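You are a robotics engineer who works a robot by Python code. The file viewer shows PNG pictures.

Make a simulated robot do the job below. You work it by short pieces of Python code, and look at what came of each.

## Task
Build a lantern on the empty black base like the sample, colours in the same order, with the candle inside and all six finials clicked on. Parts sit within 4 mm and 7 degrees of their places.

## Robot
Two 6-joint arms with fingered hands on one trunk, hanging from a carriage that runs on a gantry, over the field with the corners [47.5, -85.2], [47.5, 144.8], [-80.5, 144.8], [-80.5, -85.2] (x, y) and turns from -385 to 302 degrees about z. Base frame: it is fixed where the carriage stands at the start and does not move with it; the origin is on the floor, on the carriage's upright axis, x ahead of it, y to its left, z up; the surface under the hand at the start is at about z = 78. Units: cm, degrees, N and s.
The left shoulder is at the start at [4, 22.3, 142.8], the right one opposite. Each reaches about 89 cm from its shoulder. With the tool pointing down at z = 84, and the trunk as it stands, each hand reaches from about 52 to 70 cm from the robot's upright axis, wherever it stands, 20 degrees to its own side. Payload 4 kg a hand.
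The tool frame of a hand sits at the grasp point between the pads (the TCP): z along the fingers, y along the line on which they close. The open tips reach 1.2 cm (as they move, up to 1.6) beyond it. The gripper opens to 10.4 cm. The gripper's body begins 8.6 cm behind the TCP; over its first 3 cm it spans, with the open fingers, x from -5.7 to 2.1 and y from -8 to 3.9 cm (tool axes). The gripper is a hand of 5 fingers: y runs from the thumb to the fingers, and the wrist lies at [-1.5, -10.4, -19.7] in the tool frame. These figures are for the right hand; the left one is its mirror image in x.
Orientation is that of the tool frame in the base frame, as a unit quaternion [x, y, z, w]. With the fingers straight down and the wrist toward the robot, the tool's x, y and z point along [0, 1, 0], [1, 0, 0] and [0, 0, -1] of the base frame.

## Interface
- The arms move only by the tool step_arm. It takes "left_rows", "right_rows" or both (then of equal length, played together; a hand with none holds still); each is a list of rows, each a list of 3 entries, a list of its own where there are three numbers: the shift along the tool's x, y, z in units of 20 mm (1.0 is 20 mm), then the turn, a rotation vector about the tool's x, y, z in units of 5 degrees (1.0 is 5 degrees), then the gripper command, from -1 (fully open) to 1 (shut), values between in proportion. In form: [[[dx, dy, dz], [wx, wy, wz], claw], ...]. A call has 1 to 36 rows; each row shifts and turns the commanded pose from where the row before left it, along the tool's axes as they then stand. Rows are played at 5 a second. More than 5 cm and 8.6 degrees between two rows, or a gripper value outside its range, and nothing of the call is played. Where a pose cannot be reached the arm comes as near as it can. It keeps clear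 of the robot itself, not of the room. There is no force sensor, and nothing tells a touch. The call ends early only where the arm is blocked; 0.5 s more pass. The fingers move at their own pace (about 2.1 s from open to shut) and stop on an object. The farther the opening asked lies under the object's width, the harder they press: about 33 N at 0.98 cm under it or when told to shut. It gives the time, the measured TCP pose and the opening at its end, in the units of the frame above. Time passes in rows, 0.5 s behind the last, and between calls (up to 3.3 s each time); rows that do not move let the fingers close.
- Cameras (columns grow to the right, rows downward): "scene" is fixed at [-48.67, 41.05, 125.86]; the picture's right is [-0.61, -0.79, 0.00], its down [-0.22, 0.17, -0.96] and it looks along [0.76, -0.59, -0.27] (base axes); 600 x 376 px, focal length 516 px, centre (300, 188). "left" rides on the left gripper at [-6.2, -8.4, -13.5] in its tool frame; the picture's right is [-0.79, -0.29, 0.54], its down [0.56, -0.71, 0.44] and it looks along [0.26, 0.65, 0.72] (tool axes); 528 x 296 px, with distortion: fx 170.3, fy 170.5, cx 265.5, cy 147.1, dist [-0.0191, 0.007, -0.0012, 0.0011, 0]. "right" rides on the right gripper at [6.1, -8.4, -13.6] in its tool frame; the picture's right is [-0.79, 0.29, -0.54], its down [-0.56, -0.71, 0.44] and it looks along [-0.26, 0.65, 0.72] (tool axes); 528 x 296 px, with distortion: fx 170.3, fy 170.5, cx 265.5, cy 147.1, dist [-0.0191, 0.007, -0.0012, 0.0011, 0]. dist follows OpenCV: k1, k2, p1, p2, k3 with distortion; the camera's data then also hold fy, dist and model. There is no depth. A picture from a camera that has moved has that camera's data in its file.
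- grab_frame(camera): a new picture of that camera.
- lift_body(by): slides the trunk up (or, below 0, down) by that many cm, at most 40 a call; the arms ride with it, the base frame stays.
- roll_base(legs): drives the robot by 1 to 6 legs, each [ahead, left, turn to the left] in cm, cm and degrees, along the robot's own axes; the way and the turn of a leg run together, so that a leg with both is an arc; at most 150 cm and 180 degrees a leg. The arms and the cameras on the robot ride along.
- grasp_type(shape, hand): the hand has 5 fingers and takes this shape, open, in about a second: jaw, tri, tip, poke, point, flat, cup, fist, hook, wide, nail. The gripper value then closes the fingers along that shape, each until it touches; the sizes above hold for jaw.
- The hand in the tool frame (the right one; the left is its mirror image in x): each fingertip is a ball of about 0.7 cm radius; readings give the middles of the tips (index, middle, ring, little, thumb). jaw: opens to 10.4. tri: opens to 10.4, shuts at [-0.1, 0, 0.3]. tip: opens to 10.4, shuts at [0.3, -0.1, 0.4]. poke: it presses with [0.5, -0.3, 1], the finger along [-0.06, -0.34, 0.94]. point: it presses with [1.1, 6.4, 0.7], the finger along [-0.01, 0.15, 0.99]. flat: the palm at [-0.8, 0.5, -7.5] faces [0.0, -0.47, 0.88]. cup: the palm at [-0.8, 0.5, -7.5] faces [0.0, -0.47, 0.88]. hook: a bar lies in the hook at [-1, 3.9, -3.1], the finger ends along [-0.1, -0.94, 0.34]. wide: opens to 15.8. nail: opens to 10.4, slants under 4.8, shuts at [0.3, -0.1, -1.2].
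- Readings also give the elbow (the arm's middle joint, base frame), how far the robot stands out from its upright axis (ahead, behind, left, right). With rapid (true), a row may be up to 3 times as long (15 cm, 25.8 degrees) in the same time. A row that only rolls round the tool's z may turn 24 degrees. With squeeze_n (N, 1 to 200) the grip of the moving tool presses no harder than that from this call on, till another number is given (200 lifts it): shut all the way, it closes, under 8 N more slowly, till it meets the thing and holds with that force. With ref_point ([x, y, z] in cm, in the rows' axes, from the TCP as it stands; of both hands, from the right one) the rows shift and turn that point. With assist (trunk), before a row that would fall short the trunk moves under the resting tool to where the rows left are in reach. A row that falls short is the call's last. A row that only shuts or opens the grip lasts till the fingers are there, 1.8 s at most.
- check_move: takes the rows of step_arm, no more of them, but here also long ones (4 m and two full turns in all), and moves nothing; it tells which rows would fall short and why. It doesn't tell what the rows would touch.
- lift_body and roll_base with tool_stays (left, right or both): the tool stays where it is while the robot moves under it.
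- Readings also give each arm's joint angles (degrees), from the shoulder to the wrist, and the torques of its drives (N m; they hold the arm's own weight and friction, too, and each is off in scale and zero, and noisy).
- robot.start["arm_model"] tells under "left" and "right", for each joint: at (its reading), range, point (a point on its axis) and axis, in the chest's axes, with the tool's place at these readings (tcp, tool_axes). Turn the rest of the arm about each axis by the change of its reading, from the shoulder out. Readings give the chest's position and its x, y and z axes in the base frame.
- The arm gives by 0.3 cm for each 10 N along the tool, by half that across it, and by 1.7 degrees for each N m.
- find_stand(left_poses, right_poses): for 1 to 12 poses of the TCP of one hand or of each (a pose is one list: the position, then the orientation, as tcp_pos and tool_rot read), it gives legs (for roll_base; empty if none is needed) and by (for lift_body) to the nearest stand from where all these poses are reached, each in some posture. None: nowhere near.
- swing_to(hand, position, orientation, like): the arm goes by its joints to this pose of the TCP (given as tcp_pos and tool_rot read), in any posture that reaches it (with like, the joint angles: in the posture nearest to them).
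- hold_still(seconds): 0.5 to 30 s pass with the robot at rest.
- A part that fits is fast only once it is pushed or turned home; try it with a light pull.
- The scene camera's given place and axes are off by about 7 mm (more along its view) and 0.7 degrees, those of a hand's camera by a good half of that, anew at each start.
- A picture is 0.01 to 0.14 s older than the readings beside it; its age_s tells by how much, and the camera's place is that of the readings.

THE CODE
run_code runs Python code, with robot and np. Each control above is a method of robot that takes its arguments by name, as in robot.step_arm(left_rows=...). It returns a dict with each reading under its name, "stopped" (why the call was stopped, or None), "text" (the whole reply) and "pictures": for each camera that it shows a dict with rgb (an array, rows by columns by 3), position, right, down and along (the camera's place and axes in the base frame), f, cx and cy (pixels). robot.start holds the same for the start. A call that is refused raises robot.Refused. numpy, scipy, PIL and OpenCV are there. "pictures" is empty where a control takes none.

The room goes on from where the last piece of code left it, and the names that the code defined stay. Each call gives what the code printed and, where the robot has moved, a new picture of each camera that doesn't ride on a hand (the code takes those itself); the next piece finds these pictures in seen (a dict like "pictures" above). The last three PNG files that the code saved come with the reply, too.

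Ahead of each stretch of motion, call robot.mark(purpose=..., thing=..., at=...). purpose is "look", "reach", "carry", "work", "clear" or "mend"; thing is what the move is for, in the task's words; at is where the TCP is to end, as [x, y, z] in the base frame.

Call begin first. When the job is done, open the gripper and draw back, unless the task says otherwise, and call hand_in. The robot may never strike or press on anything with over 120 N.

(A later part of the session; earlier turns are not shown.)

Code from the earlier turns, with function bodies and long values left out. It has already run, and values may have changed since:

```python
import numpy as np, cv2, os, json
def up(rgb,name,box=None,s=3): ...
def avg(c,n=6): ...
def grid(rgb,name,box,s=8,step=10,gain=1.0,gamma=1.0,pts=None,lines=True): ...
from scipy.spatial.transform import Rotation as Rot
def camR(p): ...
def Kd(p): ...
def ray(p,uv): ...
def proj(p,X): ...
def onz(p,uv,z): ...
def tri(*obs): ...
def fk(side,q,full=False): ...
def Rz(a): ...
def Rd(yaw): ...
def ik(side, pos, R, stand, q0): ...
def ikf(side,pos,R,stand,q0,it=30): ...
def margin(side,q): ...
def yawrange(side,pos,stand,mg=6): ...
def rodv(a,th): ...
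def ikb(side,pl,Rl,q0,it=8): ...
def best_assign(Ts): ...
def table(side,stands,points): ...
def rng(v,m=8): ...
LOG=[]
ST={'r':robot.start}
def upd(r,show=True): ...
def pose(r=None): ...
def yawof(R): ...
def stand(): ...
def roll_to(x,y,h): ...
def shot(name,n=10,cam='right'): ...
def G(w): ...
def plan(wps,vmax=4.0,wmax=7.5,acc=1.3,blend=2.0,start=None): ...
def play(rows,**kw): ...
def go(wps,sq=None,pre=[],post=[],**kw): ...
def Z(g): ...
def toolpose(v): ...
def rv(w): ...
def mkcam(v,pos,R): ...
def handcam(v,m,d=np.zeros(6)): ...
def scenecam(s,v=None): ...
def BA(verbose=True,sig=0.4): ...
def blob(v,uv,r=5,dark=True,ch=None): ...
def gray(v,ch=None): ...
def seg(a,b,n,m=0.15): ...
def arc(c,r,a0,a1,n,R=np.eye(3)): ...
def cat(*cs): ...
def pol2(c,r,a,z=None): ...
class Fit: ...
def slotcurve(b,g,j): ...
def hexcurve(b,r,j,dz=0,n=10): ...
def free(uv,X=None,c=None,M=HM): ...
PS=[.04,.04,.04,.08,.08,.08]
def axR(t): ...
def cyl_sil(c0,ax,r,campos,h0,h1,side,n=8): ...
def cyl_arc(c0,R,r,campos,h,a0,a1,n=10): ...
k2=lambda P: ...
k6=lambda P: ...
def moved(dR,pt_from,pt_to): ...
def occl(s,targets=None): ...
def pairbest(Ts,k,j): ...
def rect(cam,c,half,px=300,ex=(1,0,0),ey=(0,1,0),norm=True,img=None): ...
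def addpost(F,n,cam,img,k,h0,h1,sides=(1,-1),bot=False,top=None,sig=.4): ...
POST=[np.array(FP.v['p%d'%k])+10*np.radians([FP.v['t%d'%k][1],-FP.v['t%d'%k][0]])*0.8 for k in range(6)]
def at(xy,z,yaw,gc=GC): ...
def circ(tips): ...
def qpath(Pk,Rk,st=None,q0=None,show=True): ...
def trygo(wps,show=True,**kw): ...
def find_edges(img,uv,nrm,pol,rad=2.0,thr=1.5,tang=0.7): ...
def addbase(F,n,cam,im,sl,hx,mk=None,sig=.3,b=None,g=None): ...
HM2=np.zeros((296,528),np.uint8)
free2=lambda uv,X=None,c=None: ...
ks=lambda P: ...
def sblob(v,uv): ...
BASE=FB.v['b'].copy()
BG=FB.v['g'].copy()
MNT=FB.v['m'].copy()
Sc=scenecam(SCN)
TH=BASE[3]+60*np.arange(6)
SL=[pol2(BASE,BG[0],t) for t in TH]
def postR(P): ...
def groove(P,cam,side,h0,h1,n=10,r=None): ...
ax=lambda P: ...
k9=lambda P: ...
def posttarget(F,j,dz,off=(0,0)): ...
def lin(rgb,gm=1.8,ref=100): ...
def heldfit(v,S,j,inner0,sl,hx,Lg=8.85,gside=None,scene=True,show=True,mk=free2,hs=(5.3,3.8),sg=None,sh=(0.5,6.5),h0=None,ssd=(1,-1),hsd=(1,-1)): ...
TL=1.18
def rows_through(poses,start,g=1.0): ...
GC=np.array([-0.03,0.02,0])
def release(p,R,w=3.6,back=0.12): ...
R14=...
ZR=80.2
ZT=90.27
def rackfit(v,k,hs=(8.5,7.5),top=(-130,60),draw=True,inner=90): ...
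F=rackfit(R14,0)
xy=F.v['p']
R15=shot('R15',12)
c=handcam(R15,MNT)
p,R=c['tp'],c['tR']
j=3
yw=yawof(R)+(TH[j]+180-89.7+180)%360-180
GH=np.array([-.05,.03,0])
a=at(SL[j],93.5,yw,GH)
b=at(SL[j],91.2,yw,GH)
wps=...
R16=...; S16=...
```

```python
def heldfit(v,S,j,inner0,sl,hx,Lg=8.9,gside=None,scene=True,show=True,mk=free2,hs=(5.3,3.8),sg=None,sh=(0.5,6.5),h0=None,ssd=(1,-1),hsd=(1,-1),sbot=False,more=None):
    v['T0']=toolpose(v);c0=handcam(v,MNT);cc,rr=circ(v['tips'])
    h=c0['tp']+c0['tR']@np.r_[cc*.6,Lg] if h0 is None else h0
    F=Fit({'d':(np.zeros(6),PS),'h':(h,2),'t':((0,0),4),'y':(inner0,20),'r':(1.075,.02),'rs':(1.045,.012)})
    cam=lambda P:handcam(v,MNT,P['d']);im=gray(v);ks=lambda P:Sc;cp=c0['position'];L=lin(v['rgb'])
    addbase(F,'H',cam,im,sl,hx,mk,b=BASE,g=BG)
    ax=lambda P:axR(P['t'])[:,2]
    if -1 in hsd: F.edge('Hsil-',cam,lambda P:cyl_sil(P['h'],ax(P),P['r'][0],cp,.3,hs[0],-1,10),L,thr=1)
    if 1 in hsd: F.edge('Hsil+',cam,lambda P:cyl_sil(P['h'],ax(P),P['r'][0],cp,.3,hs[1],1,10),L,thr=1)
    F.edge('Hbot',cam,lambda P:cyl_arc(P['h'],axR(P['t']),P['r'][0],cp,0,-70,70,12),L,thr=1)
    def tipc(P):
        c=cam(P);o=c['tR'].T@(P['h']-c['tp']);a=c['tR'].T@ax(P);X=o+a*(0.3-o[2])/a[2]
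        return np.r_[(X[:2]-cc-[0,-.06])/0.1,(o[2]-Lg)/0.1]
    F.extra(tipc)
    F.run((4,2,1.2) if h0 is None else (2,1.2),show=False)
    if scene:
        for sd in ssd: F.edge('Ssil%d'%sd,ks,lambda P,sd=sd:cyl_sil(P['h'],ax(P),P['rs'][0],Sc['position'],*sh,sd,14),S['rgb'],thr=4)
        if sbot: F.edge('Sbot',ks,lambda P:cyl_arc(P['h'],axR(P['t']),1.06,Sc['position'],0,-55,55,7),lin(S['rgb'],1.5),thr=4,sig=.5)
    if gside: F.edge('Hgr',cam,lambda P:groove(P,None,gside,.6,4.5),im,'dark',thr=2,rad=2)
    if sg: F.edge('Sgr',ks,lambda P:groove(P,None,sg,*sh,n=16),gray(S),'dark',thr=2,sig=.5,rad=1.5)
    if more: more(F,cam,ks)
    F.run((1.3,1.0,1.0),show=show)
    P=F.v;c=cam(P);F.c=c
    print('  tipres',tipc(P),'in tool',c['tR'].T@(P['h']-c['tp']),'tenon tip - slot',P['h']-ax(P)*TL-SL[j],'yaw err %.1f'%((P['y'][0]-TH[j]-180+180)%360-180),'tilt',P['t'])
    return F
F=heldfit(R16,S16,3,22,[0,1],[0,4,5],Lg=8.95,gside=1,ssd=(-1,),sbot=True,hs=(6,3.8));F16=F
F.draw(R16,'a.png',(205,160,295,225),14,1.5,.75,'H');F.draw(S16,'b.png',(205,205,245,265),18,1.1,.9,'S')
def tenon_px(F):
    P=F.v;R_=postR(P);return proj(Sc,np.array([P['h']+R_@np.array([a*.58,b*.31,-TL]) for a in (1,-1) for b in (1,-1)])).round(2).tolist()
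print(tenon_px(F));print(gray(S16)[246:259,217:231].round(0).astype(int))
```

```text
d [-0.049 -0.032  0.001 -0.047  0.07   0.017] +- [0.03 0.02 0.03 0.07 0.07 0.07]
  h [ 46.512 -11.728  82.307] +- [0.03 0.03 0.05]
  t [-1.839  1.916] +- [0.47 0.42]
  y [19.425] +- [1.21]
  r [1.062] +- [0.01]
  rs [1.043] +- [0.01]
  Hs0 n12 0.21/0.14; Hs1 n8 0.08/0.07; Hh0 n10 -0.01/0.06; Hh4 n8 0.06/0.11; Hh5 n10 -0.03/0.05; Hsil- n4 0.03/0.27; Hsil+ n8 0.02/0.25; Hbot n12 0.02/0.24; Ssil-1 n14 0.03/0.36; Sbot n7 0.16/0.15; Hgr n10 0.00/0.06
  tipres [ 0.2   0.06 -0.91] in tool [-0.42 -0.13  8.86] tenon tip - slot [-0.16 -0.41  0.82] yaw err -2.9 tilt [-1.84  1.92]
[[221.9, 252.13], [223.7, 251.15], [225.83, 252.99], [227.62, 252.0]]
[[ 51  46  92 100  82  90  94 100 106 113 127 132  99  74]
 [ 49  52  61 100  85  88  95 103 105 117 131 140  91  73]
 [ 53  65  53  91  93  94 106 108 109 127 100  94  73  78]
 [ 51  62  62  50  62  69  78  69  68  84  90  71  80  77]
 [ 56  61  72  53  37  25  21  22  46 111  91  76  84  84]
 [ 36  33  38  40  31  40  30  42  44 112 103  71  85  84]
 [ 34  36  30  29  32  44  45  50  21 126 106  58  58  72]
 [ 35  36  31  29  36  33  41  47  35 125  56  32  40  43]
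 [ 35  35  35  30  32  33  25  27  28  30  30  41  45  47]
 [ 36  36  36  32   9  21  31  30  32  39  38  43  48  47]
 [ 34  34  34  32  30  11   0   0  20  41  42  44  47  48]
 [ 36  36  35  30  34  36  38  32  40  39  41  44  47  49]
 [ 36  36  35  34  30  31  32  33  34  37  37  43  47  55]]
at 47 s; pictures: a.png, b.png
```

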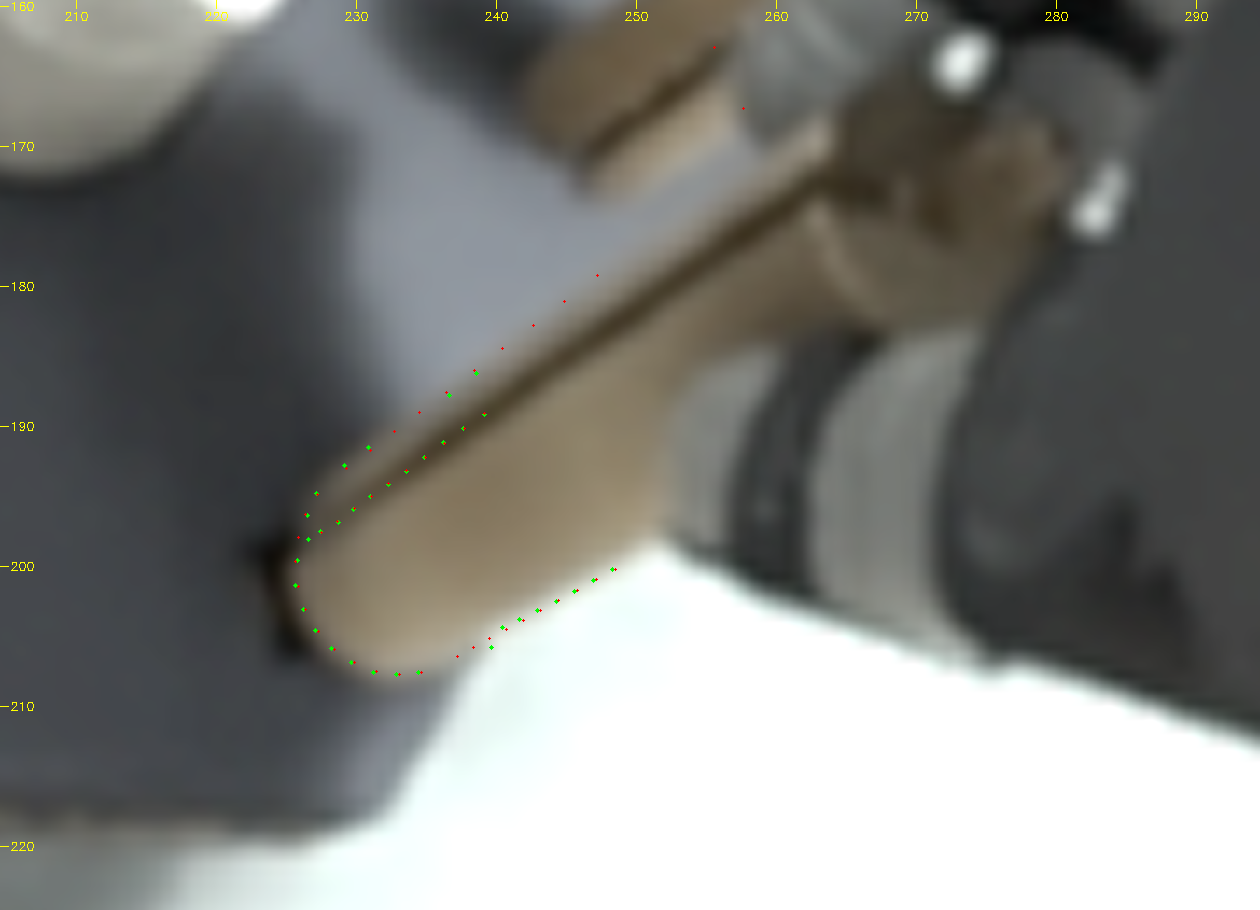

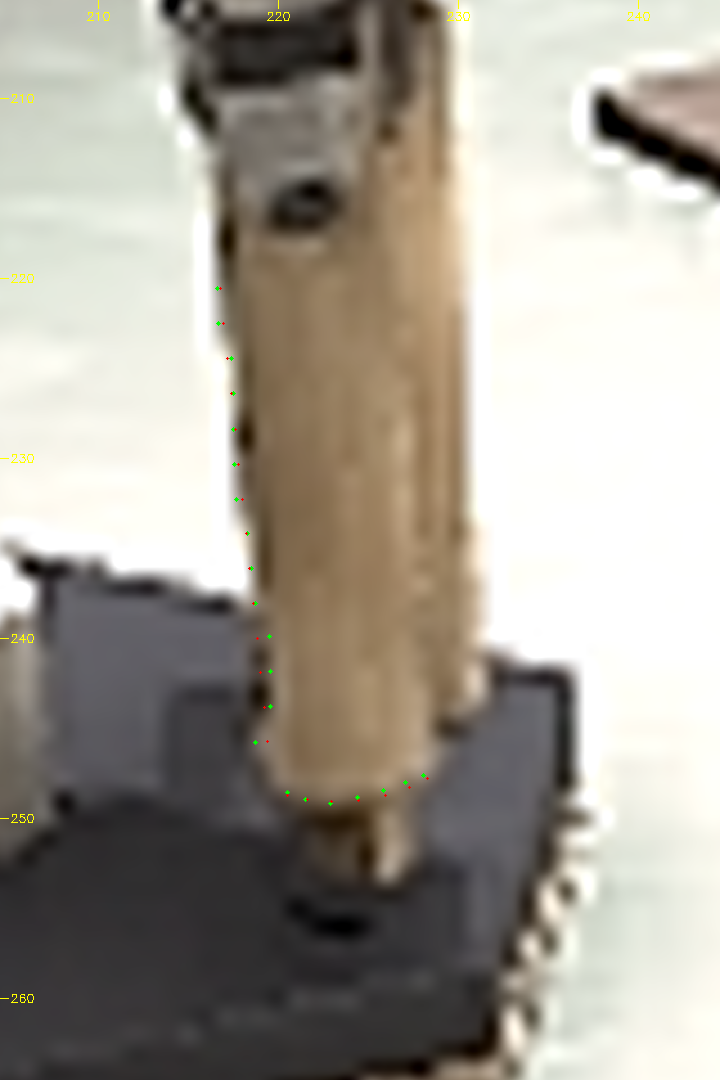

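```python
a=posttarget(F,3,0.55,(-.02,-.04));b=posttarget(F,3,0.3,(-.02,-.04))
go([(*a,1.0),(*b,1.0)],vmax=0.6,wmax=2.0,acc=0.5,blend=0.3,start=(F.c['tp'],F.c['tR']))
R17=shot('R17',14);print(R17['tips'],circ(R17['tips'])); S17=avg('scene',4)
def chroma(v): return gray(v,(1,0,-1))
def more(F,cam,ks,v=R17,S=S17):
    ax=lambda P:axR(P['t'])[:,2];cp=v['position']
    F.edge('Hc-',cam,lambda P:cyl_sil(P['h'],ax(P),P['r'][0],cp,2.5,7,-1,8),chroma(v),-1,thr=1,sig=.6)
    F.edge('Ssil+',ks,lambda P:cyl_sil(P['h'],ax(P),1.07,Sc['position'],.2,1.1,1,4),lin(S['rgb'],1.5),thr=4)
    F.edge('Ssil-',ks,lambda P:cyl_sil(P['h'],ax(P),1.07,Sc['position'],.1,.5,-1,2),lin(S['rgb'],1.5),thr=4)
F=heldfit(R17,S17,3,22,[0,1],[0,4,5],Lg=8.9,gside=1,ssd=(-1,),sh=(2.8,6.5),sbot=True,hs=(1.5,3.8),h0=SL[3]+[0,0,1.5],more=more)
print('pose err',F.c['tp']-b[0],np.degrees(Rot.from_matrix(F.c['tR']@b[1].T).as_rotvec()))
F.draw(R17,'a.png',(205,160,295,225),14,1.5,.75,'H');F.draw(S17,'b.png',(205,205,245,265),18,1.1,.9,'S')
print(tenon_px(F));print(gray(S17)[246:259,217:231].round(0).astype(int))
```

```text
t 48.4 pos [ 46.55 -11.27  90.53] yaw -27.17 ztilt [2.11 1.82] w 1.08 q [-20.  -1.   0. 111. -33. -69.  64.] stand [-0.11, 1.38, 30.7] 142.79  
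   rows 4 err [-0.07  0.12 -0.13] [-0.18 -0.21 -0.29]
[[ 0.67  1.4   0.53]
 [-0.97  1.26  0.36]
 [-2.71 -0.47 -6.57]
 [-4.32 -0.73 -7.16]
 [-0.04 -1.52  0.4 ]] (array([-0.04,  0.03]), np.float64(1.5459987698794435))
  d [-0.037 -0.086  0.021 -0.097  0.009 -0.026] +- [0.03 0.02 0.03 0.07 0.07 0.07]
  h [ 46.559 -11.422  81.784] +- [0.03 0.03 0.05]
  t [-0.022 -0.391] +- [0.44 0.4 ]
  y [20.224] +- [1.15]
  r [1.07] +- [0.01]
  rs [1.044] +- [0.01]
  Hs0 n12 0.16/0.09; Hs1 n12 0.33/0.22; Hh0 n10 -0.03/0.05; Hh4 n6 0.10/0.06; Hh5 n10 0.01/0.04; Hsil- n10 -0.01/0.02; Hsil+ n8 -0.01/0.18; Hbot n11 -0.01/0.09; Ssil-1 n14 0.04/0.28; Sbot n7 0.06/0.10; Hgr n10 0.00/0.06; Hc- n8 0.15/0.11; Ssil+ n4 0.11/0.06; Ssil- n2 0.17/0.01
  tipres [-0.16  0.26 -0.71] in tool [-0.4  -0.1   8.83] tenon tip - slot [-0.06 -0.07  0.3 ] yaw err -2.1 tilt [-0.02 -0.39]
pose err [-0.1   0.01 -0.03] [-0.24 -0.13 -0.34]
[[220.46, 254.41], [222.24, 253.46], [224.45, 255.49], [226.22, 254.53]]
[[ 43  84 109  94 101 107 109 115 114 116 134 106  76  77]
 [ 42  84 114  93  97 105 107 114 115 117 134  95  75  76]
 [ 49  53 117  86  93 101 102 115 116 116 135  92  76  77]
 [ 51  52 117  87  91 100 103 110 112 116 134  90  78  77]
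 [ 51  57 101  90  90  97 101 110 115 123 139  84  83  83]
 [ 30  25  48  92  97 106 109 106  86  80  36  78  85  89]
 [ 32  31  22  16  13  26  16  24  82  63  53  27  29  28]
 [ 34  31  31  25  33  24  36  36  87  69  26  35  36  36]
 [ 34  33  29  24  37  34  43  35  91  86  28  35  36  37]
 [ 35  34  30  27  36  38  46  36 102  62  28  36  38  38]
 [ 33  33  28  30  24   1   0   3  41  25  34  38  39  39]
 [ 35  33  30  29  34  36  36  28  32  30  34  36  35  36]
 [ 35  34  31  29  33  33  33  34  32  32  30  33  35  51]]
at 48 s; pictures: scene, a.png, b.png
```

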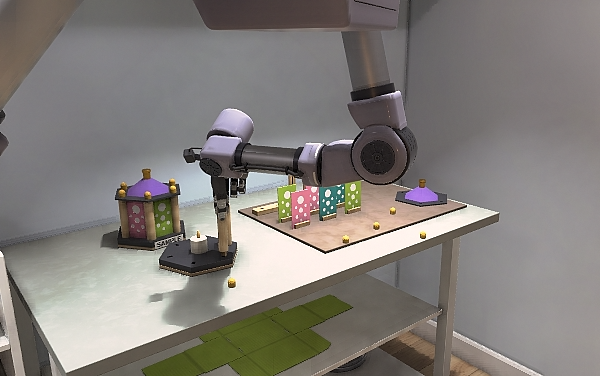

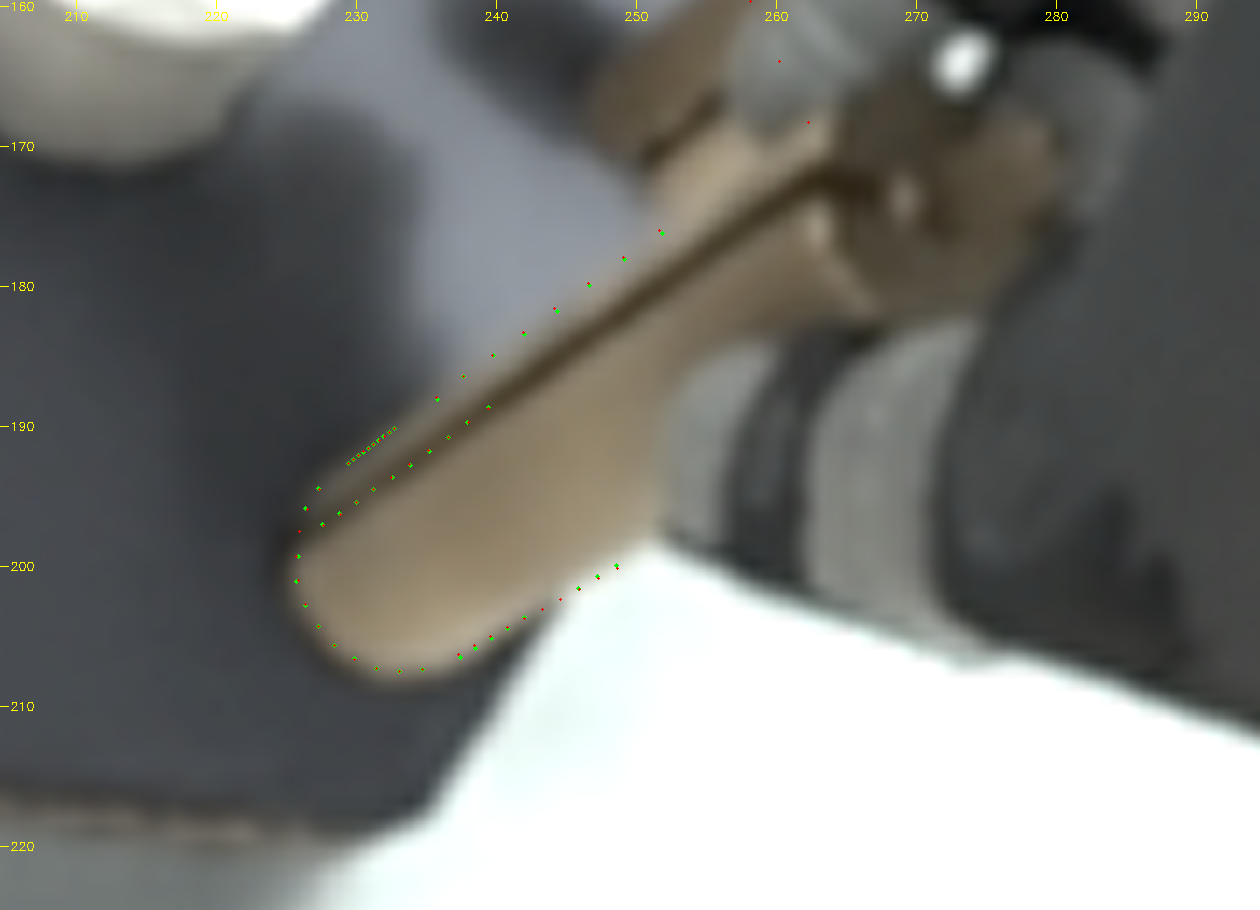

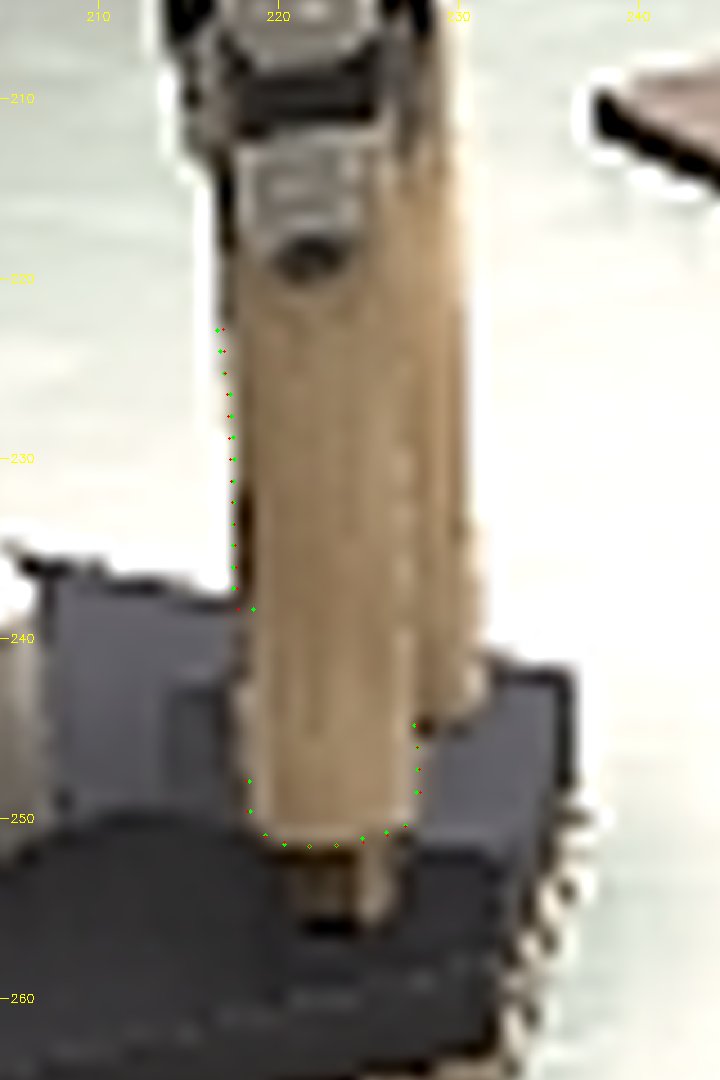

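```python
def inhand_shift(v0,v1):
    # shift of the post's foot in the hand picture (px), by its bottom arc
    out=[]
    P=FH.v;c=FH.c;X,T=cyl_arc(P['h'],axR(P['t']),P['r'][0],c['position'],0,-25,55,9);uv=proj(c,X);t=proj(c,X+.02*T)-uv;t/=np.linalg.norm(t,axis=1)[:,None];n=np.c_[-t[:,1],t[:,0]]
    for v in (v0,v1):
        q,ok,_=find_edges(lin(v['rgb']),uv,n,0,2.5,.5);out.append(np.where(ok,((q-uv)*n).sum(1),np.nan))
    return np.nanmedian(out[1]-out[0])
def enter(F,j,v0,name,off=(0,0)):
    global FH;FH=F
    z0=(F.v['h']-axR(F.v['t'])[:,2]*TL-SL[j])[2]
    ps=[posttarget(F,j,z,off) for z in (max(z0-.1,.15),0.1,-0.05,-0.22,-0.42)]
    play(rows_through(ps,(F.c['tp'],F.c['tR'])))
    v=shot(name,8);p,R=toolpose(v);s=inhand_shift(v0,v)
    print('  tips',v['tips'][[0,1,4]].tolist(),'foot shift px %.2f'%s,'pose err',p-ps[-1][0],'torques',ST['r']['right_joint torques'],LOG[-2]['right_joint torques'])
    return ps[-1],s,(p-ps[-1][0])[2]
def seat(last,press=0.1):
    p0,R0_=last;d=TL-0.42+press
    ps=[(p0+[0,0,-z*d],R0_) for z in (.2,.5,.78,.94,1)]
    robot.mark(purpose='work',thing='post',at=list(map(float,ps[-1][0])))
    play(rows_through(ps,(p0,R0_)));print('  torques',ST['r']['right_joint torques'],'tips',np.array(ST['r']['right_fingertips'])[[0,1,4]].tolist())
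    return ps[-1]
last,s,dz=enter(F,3,R17,'R18')
if abs(s)<0.35 and dz<0.2: last=seat(last)
R19=shot('R19',8);S19=avg('scene',3)
grid(R19['rgb'],'a.png',(205,160,295,225),14,gain=1.5,gamma=.75);grid(S19['rgb'],'b.png',(205,205,245,265),18,gain=1.1,gamma=.9,pts=proj(Sc,cyl_arc(SL[3],np.eye(3),1.06,Sc['position'],0,-90,90,7)[0]))
```

```text
t 49.7 pos [ 46.6  -11.34  89.83] yaw -25.16 ztilt [1.48 2.16] w 1.08 q [-21.   0.   0. 110. -31. -68.  63.] stand [-0.11, 1.38, 30.7] 142.79  
  tips [[0.67, 1.4, 0.53], [-0.97, 1.26, 0.36], [-0.04, -1.52, 0.4]] foot shift px -0.03 pose err [ 0.   -0.01  0.01] torques [1.98, 2.17, 0.69, 9.33, -0.99, 0.71, 0.06] [1.98, 0.72, 0.51, 9.19, -1.18, 0.79, 0.11]
t 51.0 pos [ 46.73 -11.31  89.12] yaw -25.16 ztilt [1.64 2.12] w 1.09 q [-21.   0.   0. 109. -32. -66.  64.] stand [-0.11, 1.38, 30.7] 142.8  
  torques [1.24, 1.82, 0.52, 7.59, -0.72, 0.07, -0.06] tips [[0.67, 1.4, 0.53], [-1.12, 1.31, 0.28], [-0.04, -1.52, 0.4]]
at 51 s; pictures: scene, a.png, b.png
```

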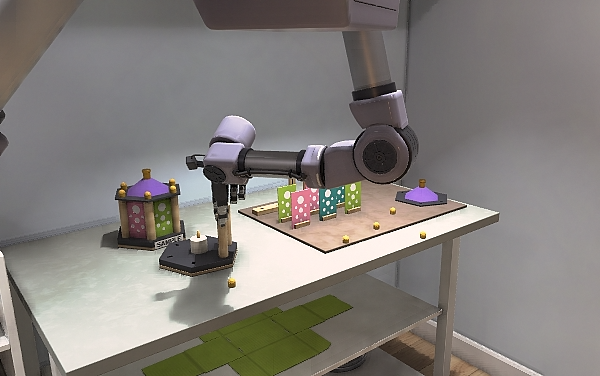

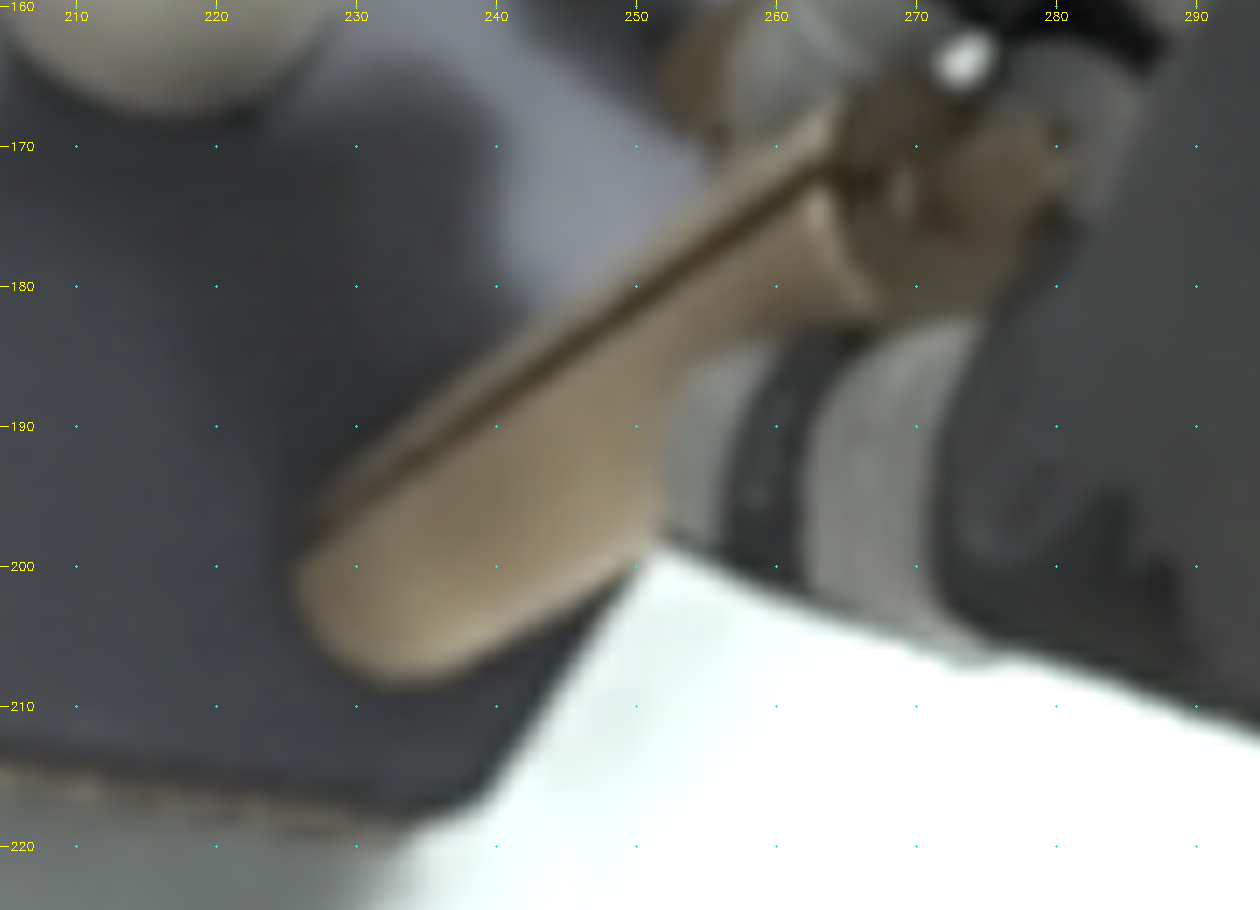

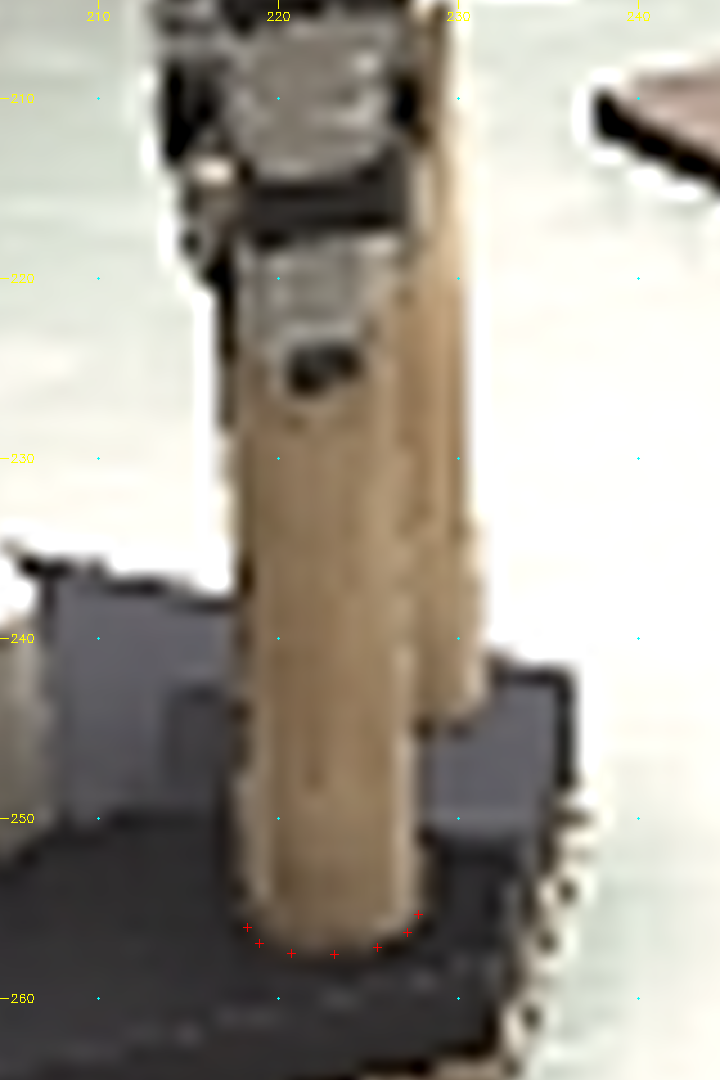

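```python
def release(w=3.4):
    r=play([Z(G(w))]); return r
robot.mark(purpose='clear',thing='post',at=[46.6,-11.3,94.3])
release(); p,R=last
robot.mark(purpose='reach',thing='post',at=[69.55,-48.3,89.2])
a=at(POST[2],94.5,-45,GC);b=at(POST[2],93.2,-45,GC)
if trygo([(p+[0,0,5.2],R,G(3.4),2.0),((58,-25,94.8),Rd(-35),G(3.6)),((67,-41,94.8),Rd(-43),G(3.6)),(*a,G(3.6)),(*b,G(3.6),1.5)],blend=2,start=(p,R),show='all'):
    R20=shot('R20',12); up(R20['rgb'],'b.png',None,3); F=rackfit(R20,2)
```

```text
t 52.6 pos [ 46.62 -11.38  89.01] yaw -25.16 ztilt [1.48 2.16] w 3.39 q [-21.   0.   0. 108. -32. -66.  64.] stand [-0.11, 1.38, 30.7] 142.79  
[[ 47 -11  89 -25 -20  -1 108 -33 -66  64  22]
 [ 47 -11  90 -25 -20  -1 109 -32 -67  63  22]
 [ 47 -11  91 -25 -20  -1 112 -32 -70  61  22]
 [ 47 -11  93 -25 -20  -1 116 -31 -73  59  22]
 [ 47 -12  94 -26 -19   2 117 -29 -76  60  25]
 [ 49 -15  94 -27 -18   8 116 -24 -78  64  28]
 [ 52 -17  94 -30 -18  17 114 -18 -80  69  30]
 [ 54 -20  95 -32 -17  24 112 -12 -81  74  32]
 [ 57 -23  95 -34 -16  31 108  -6 -80  77  35]
 [ 59 -26  95 -36 -16  37 105  -1 -78  81  37]
 [ 61 -30  95 -37 -17  43 101   4 -74  84  41]
 [ 63 -33  95 -39 -16  47  96   8 -70  85  38]
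 [ 64 -36  95 -41 -15  50  90  12 -67  84  35]
 [ 66 -40  95 -42 -13  52  83  15 -63  82  33]
 [ 68 -43  95 -44 -10  53  76  18 -59  79  32]
 [ 69 -46  95 -44  -7  54  69  20 -56  75  31]
 [ 69 -48  94 -45  -4  53  64  20 -54  72  32]
 [ 70 -48  94 -45  -2  52  61  20 -52  70  33]
 [ 70 -48  93 -45  -1  51  60  19 -51  69  34]] min margin 22 at row 2, max joint step 8
t 56.7 pos [ 69.62 -48.18  93.03] yaw -44.82 ztilt [0.02 0.26] w 3.47 q [ -1.  51.   0.  59.  20. -51.  68.] stand [-0.11, 1.38, 30.7] 142.79  
   rows 18 err [ 0.08  0.1  -0.17] [ 0.26 -0.02  0.18]
  p [ 69.65  -48.389] +- [0.01 0.03]
  z [90.27] +- [0.04]
  t [-0.    -0.039] +- [0.12 0.1 ]
  r [1.022] +- [0.01]
  s- n10 0.01/0.11; s+ n10 0.04/0.07; top n11 0.02/0.21; far n3 -0.14/0.26
  vs map [ 0.11 -0.08]
at 57 s; pictures: scene, b.png, a.png
```

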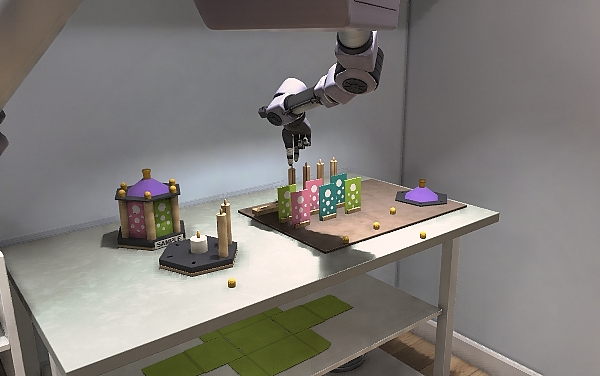

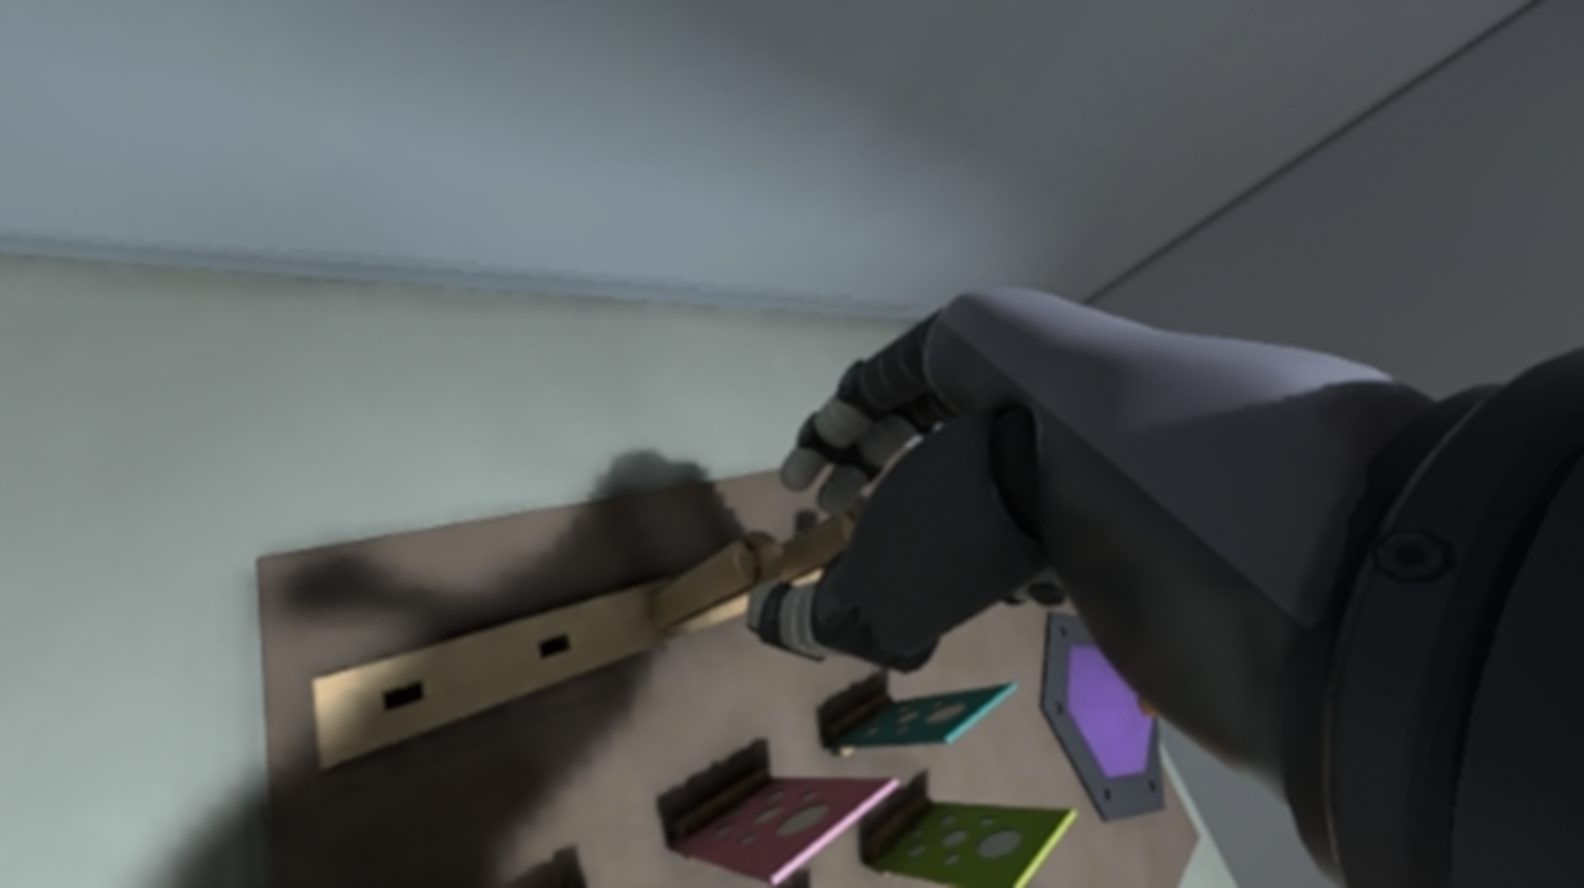

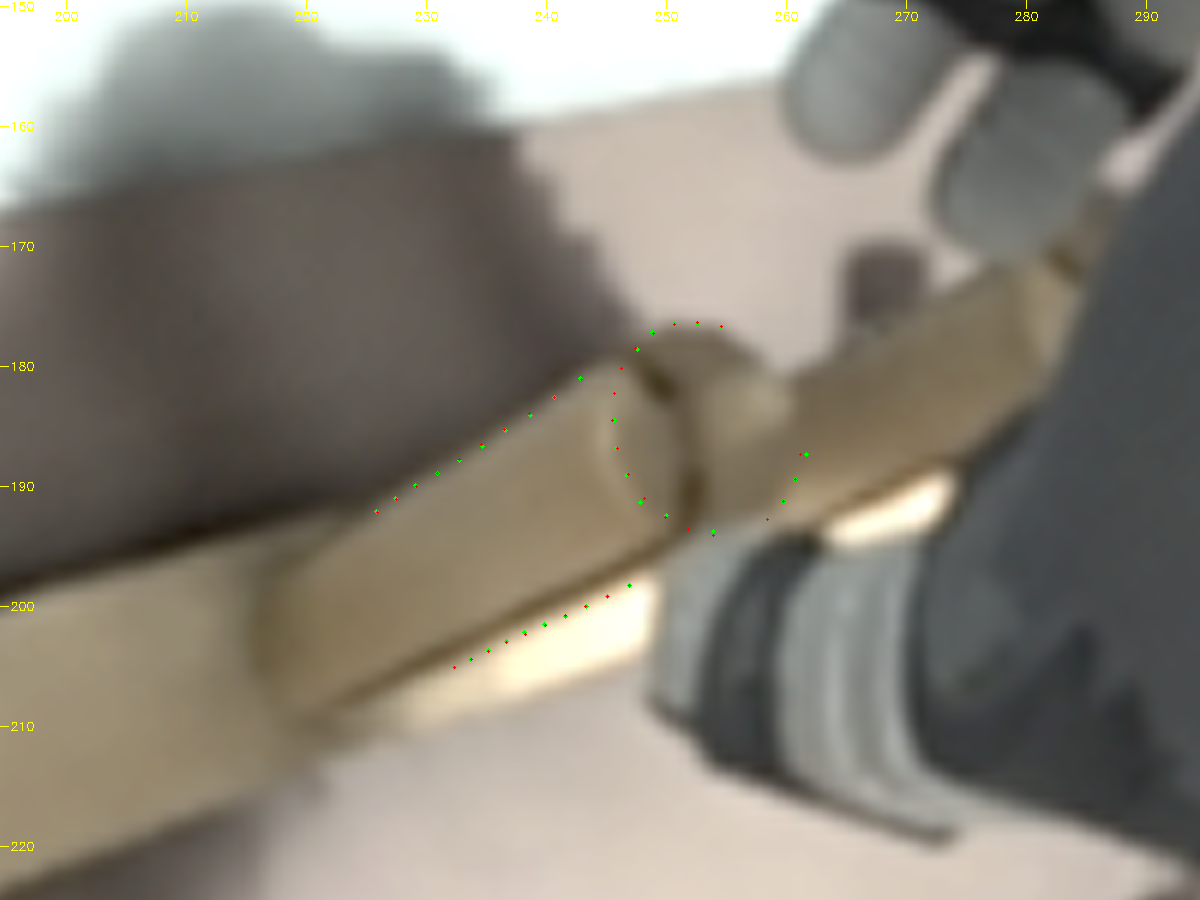

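```python
def grasp_post(F,k,yaw,name,xy=None):
    xy=F.v['p'] if xy is None else xy;a=at(xy,91.5,yaw,GC);b=at(xy,89.15,yaw,GC)
    go([(*a,G(3.4)),(*b,G(3.1))],vmax=1.5,acc=0.8,blend=.5,start=(F.c['tp'],F.c['tR']),post=[Z(1.0)],sq=7)
    v=shot(name,8);cc=circ(v['tips']);c=handcam(v,MNT);print('  tips',v['tips'][[0,1,4]].tolist(),cc,c['tp'],c['tR'].T@(np.r_[xy,ZR]-c['tp']))
    return b,cc
FOOT=np.array([-.41,-.12,8.85]);AXT=np.array([-.37,-.09,8.55]);AXT/=np.linalg.norm(AXT)
def hoverpose(j,gyaw,dz,dy=2.7):
    yw=gyaw+(TH[j]+180-89.7+180)%360-180+dy
    w=np.cross(AXT,[0,0,1.]);R=Rd(yw)@cv2.Rodrigues(w)[0]
    return SL[j]+[0,0,dz+TL]-R@FOOT,R
(p,R),cc=grasp_post(F,2,-45,'R21',np.array([69.63,-48.37]))
j=5;a=hoverpose(j,-45,3.2);b=hoverpose(j,-45,0.55);print(b[1]@AXT,yawof(b[1]))
if abs(cc[0][0])<.3 and 1.4<cc[1]<1.7:
    robot.mark(purpose='carry',thing='post',at=[float(b[0][0]),float(b[0][1]),89.2])
    wps=[(p+[0,0,3.3],R,1.0,1.0),((67.5,-36,94),Rd(-30),1.0,3),((60.5,-20,94),Rd(2),1.0,3.5),(*a,1.0,2.5),(*b,1.0,1.3)]
    if trygo(wps,blend=1.6,start=(p,R)):
        R22=shot('R22',14);print(R22['tips'],circ(R22['tips'])); S22=avg('scene',4)
        grid(R22['rgb'],'a.png',(120,60,340,296),6,gain=1.6,gamma=0.75); grid(S22['rgb'],'b.png',(170,170,250,270),12,gain=1.1,gamma=0.8)
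```

```text
t 59.5 pos [ 69.63 -48.37  89.25] yaw -44.82 ztilt [ 0.03 -0.36] w 1.23 q [  7.  46.   0.  46.  14. -44.  64.] stand [-0.11, 1.38, 30.7] 142.79  
   rows 5 err [-0.01 -0.04  0.1 ] [-0.36 -0.03  0.18]
  tips [[0.66, 1.53, 0.42], [-0.98, 1.38, 0.39], [0.04, -1.51, 0.37]] (array([-0.04,  0.09]), np.float64(1.6002825635361697)) [ 69.72 -48.38  89.26] [-0.03 -0.12  9.06]
[-0. -0. -1.] 10.280775962313282
 min margin 32 at row 0, max joint step 7
t 63.9 pos [ 58.55 -12.84  91.  ] yaw 10.39 ztilt [0.1  2.45] w 1.38 q [-11.  24.   0. 102.   8. -56.  31.] stand [-0.11, 1.38, 30.7] 142.79  
   rows 20 err [-0.09  0.11  0.1 ] [-0.09  0.04  0.11]
[[ 0.67  1.42  0.46]
 [-1.05  1.27  0.32]
 [-2.73 -0.47 -6.59]
 [-4.36 -0.68 -7.1 ]
 [ 0.04 -1.51  0.37]] (array([-0.08,  0.05]), np.float64(1.5622391841958723))
at 64 s; pictures: scene, a.png, b.png
```

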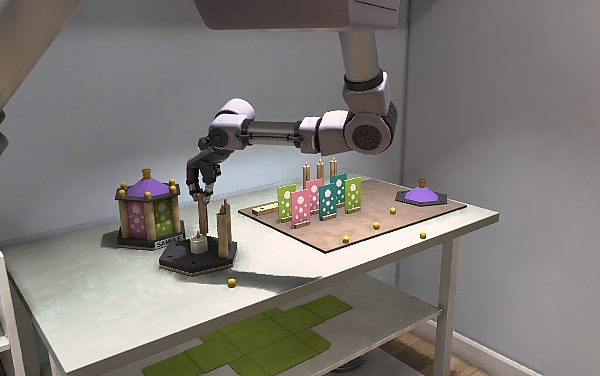

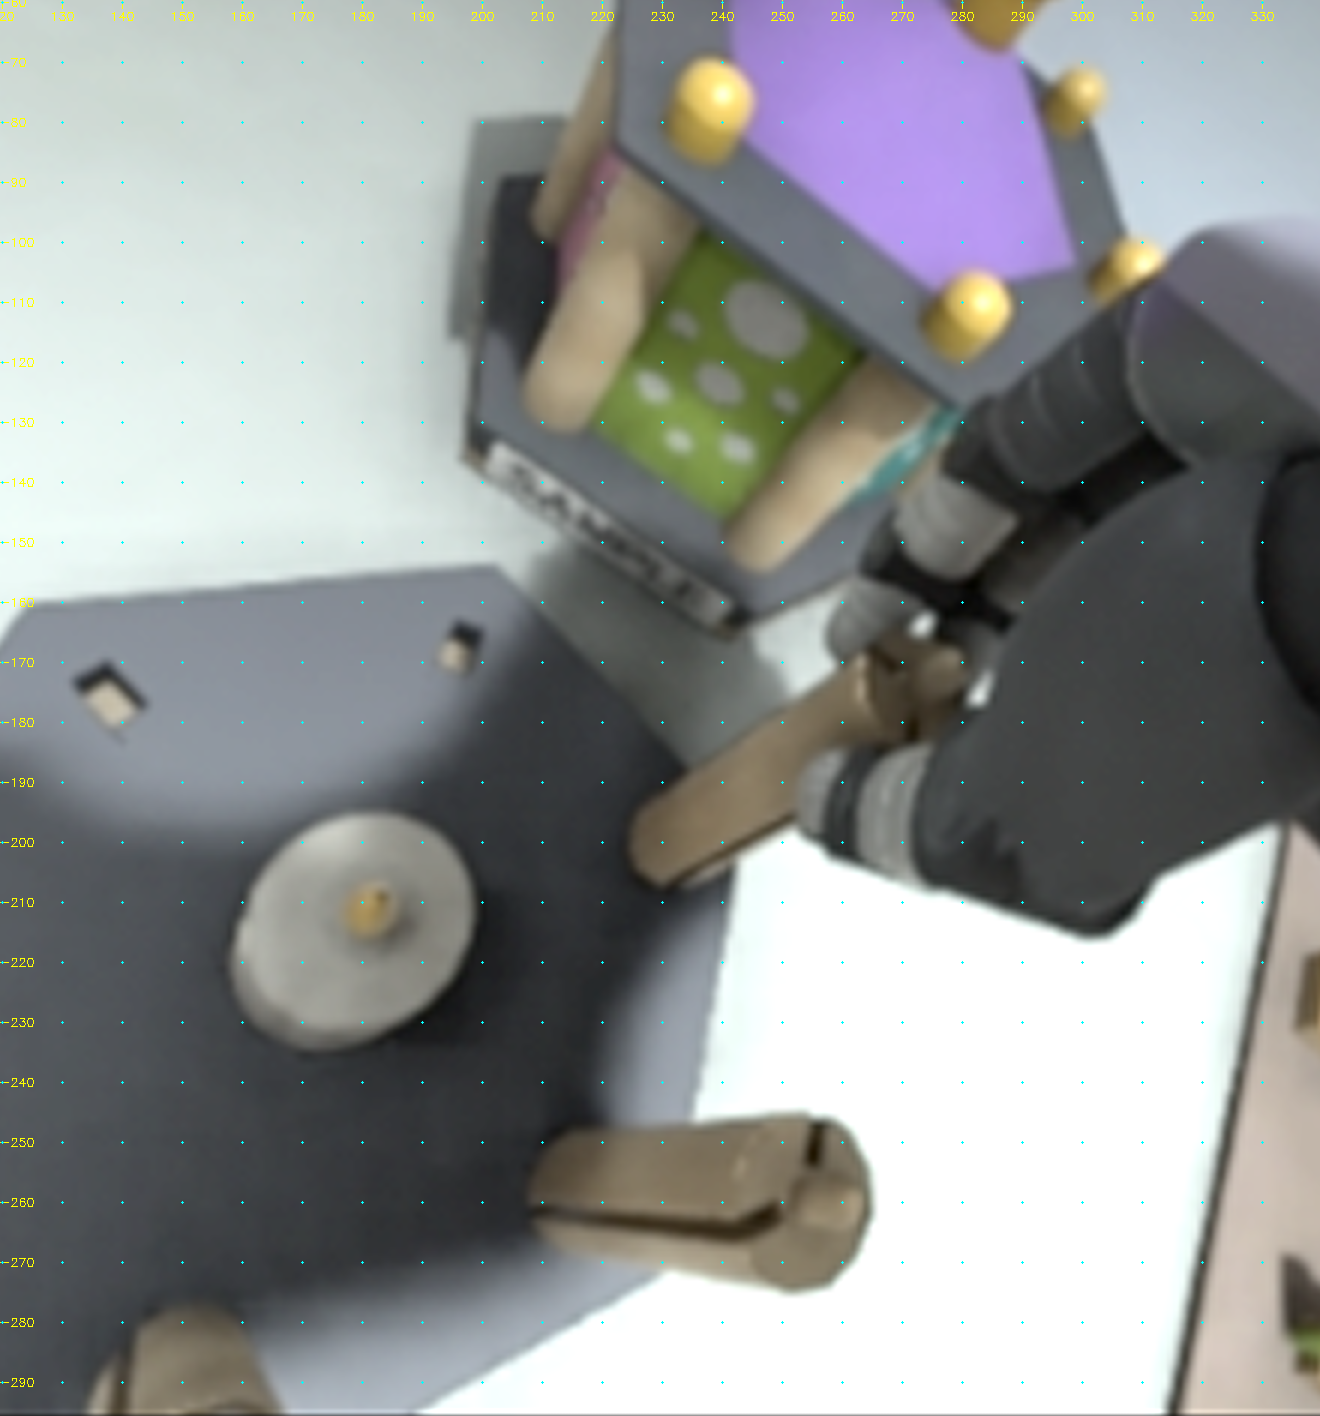

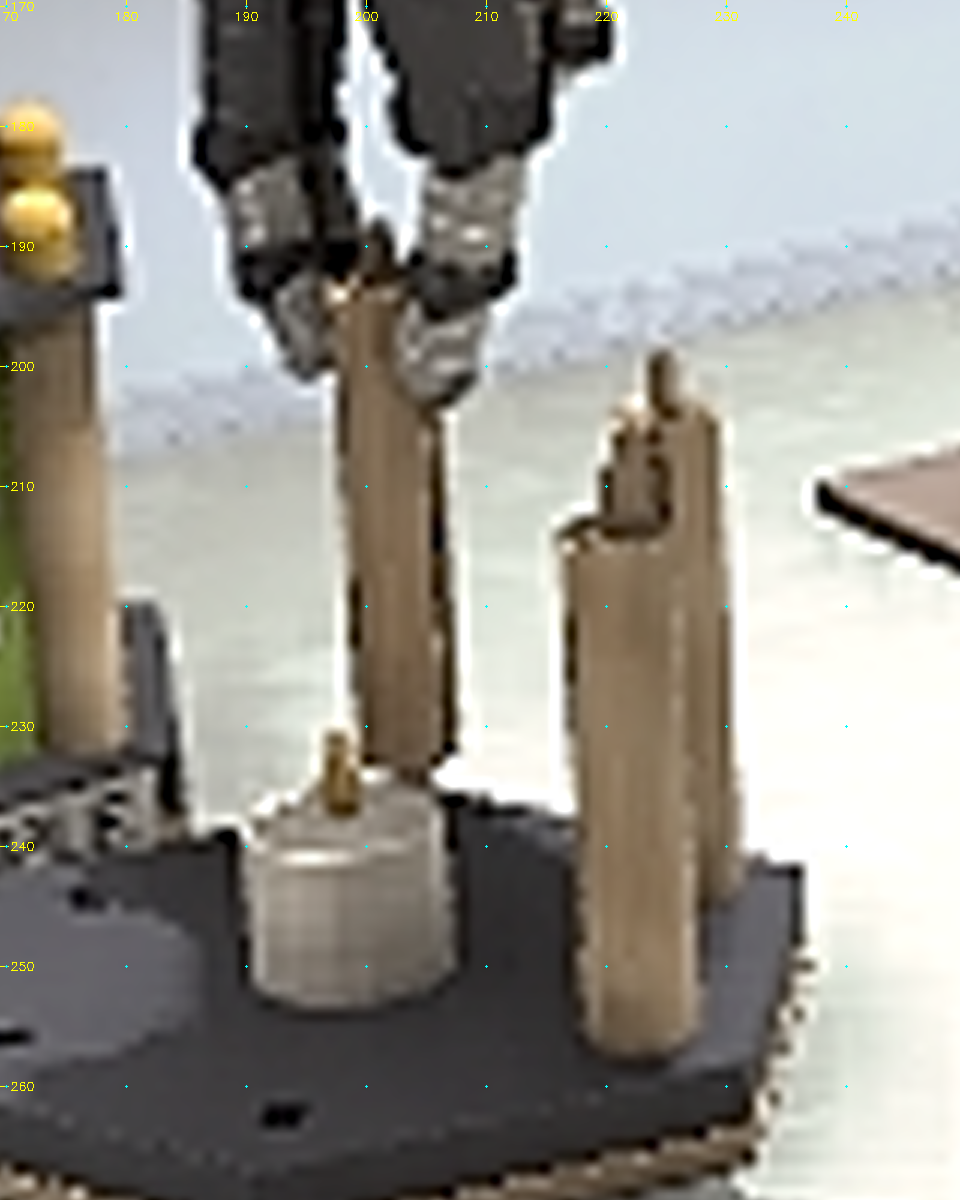

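```python
def topgrooves(F,cam,v,sides=(1,-1)):
    for sd in sides:
        F.edge('Htg%d'%sd,cam,lambda P,sd=sd:seg(P['h']+postR(P)@pol2((0,0,10.03),.55,60*sd),P['h']+postR(P)@pol2((0,0,10.03),.95,60*sd),3,0),gray(v),'dark',thr=1.5,sig=.6)
HM3=HM2.copy();cv2.fillPoly(HM3,[np.array([(200,243),(275,240),(275,280),(200,280)])],1)
mk3=lambda uv,X=None,c=None:free(uv,M=HM3)
F=heldfit(R22,S22,5,142,[0,1],[0,1,3,4,5],Lg=8.93,gside=1,sg=1,sh=(.5,6.3),hs=(6.5,3.8),mk=mk3,h0=SL[5]+[0,0,1.75])
F.draw(R22,'a.png',(205,160,295,225),14,1.5,.75,'H');F.draw(S22,'b.png',(185,185,225,245),18,1.1,.9,'S')
```

```text
d [-0.055 -0.025  0.005 -0.008  0.047  0.01 ] +- [0.02 0.01 0.02 0.07 0.07 0.06]
  h [ 58.422 -12.847  81.956] +- [0.05 0.02 0.1 ]
  t [0.85  1.011] +- [0.35 0.67]
  y [142.472] +- [1.23]
  r [1.039] +- [0.01]
  rs [1.043] +- [0.01]
  Hs0 n8 -0.12/0.33; Hs1 n8 -0.05/0.31; Hh0 n10 -0.05/0.12; Hh1 n10 0.00/0.07; Hh3 n3 0.02/0.02; Hh4 n5 0.07/0.10; Hh5 n7 -0.08/0.19; Hsil- n10 0.10/0.39; Hsil+ n8 0.06/0.32; Hbot n10 -0.02/0.21; Ssil1 n14 0.05/0.12; Ssil-1 n14 -0.02/0.21; Hgr n10 0.08/0.17; Sgr n16 -0.24/0.11
  tipres [-0.45  0.43  0.23] in tool [-0.33 -0.17  8.95] tenon tip - slot [-0.22  0.15  0.47] yaw err 0.2 tilt [0.85 1.01]
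at 64 s; pictures: a.png, b.png
```

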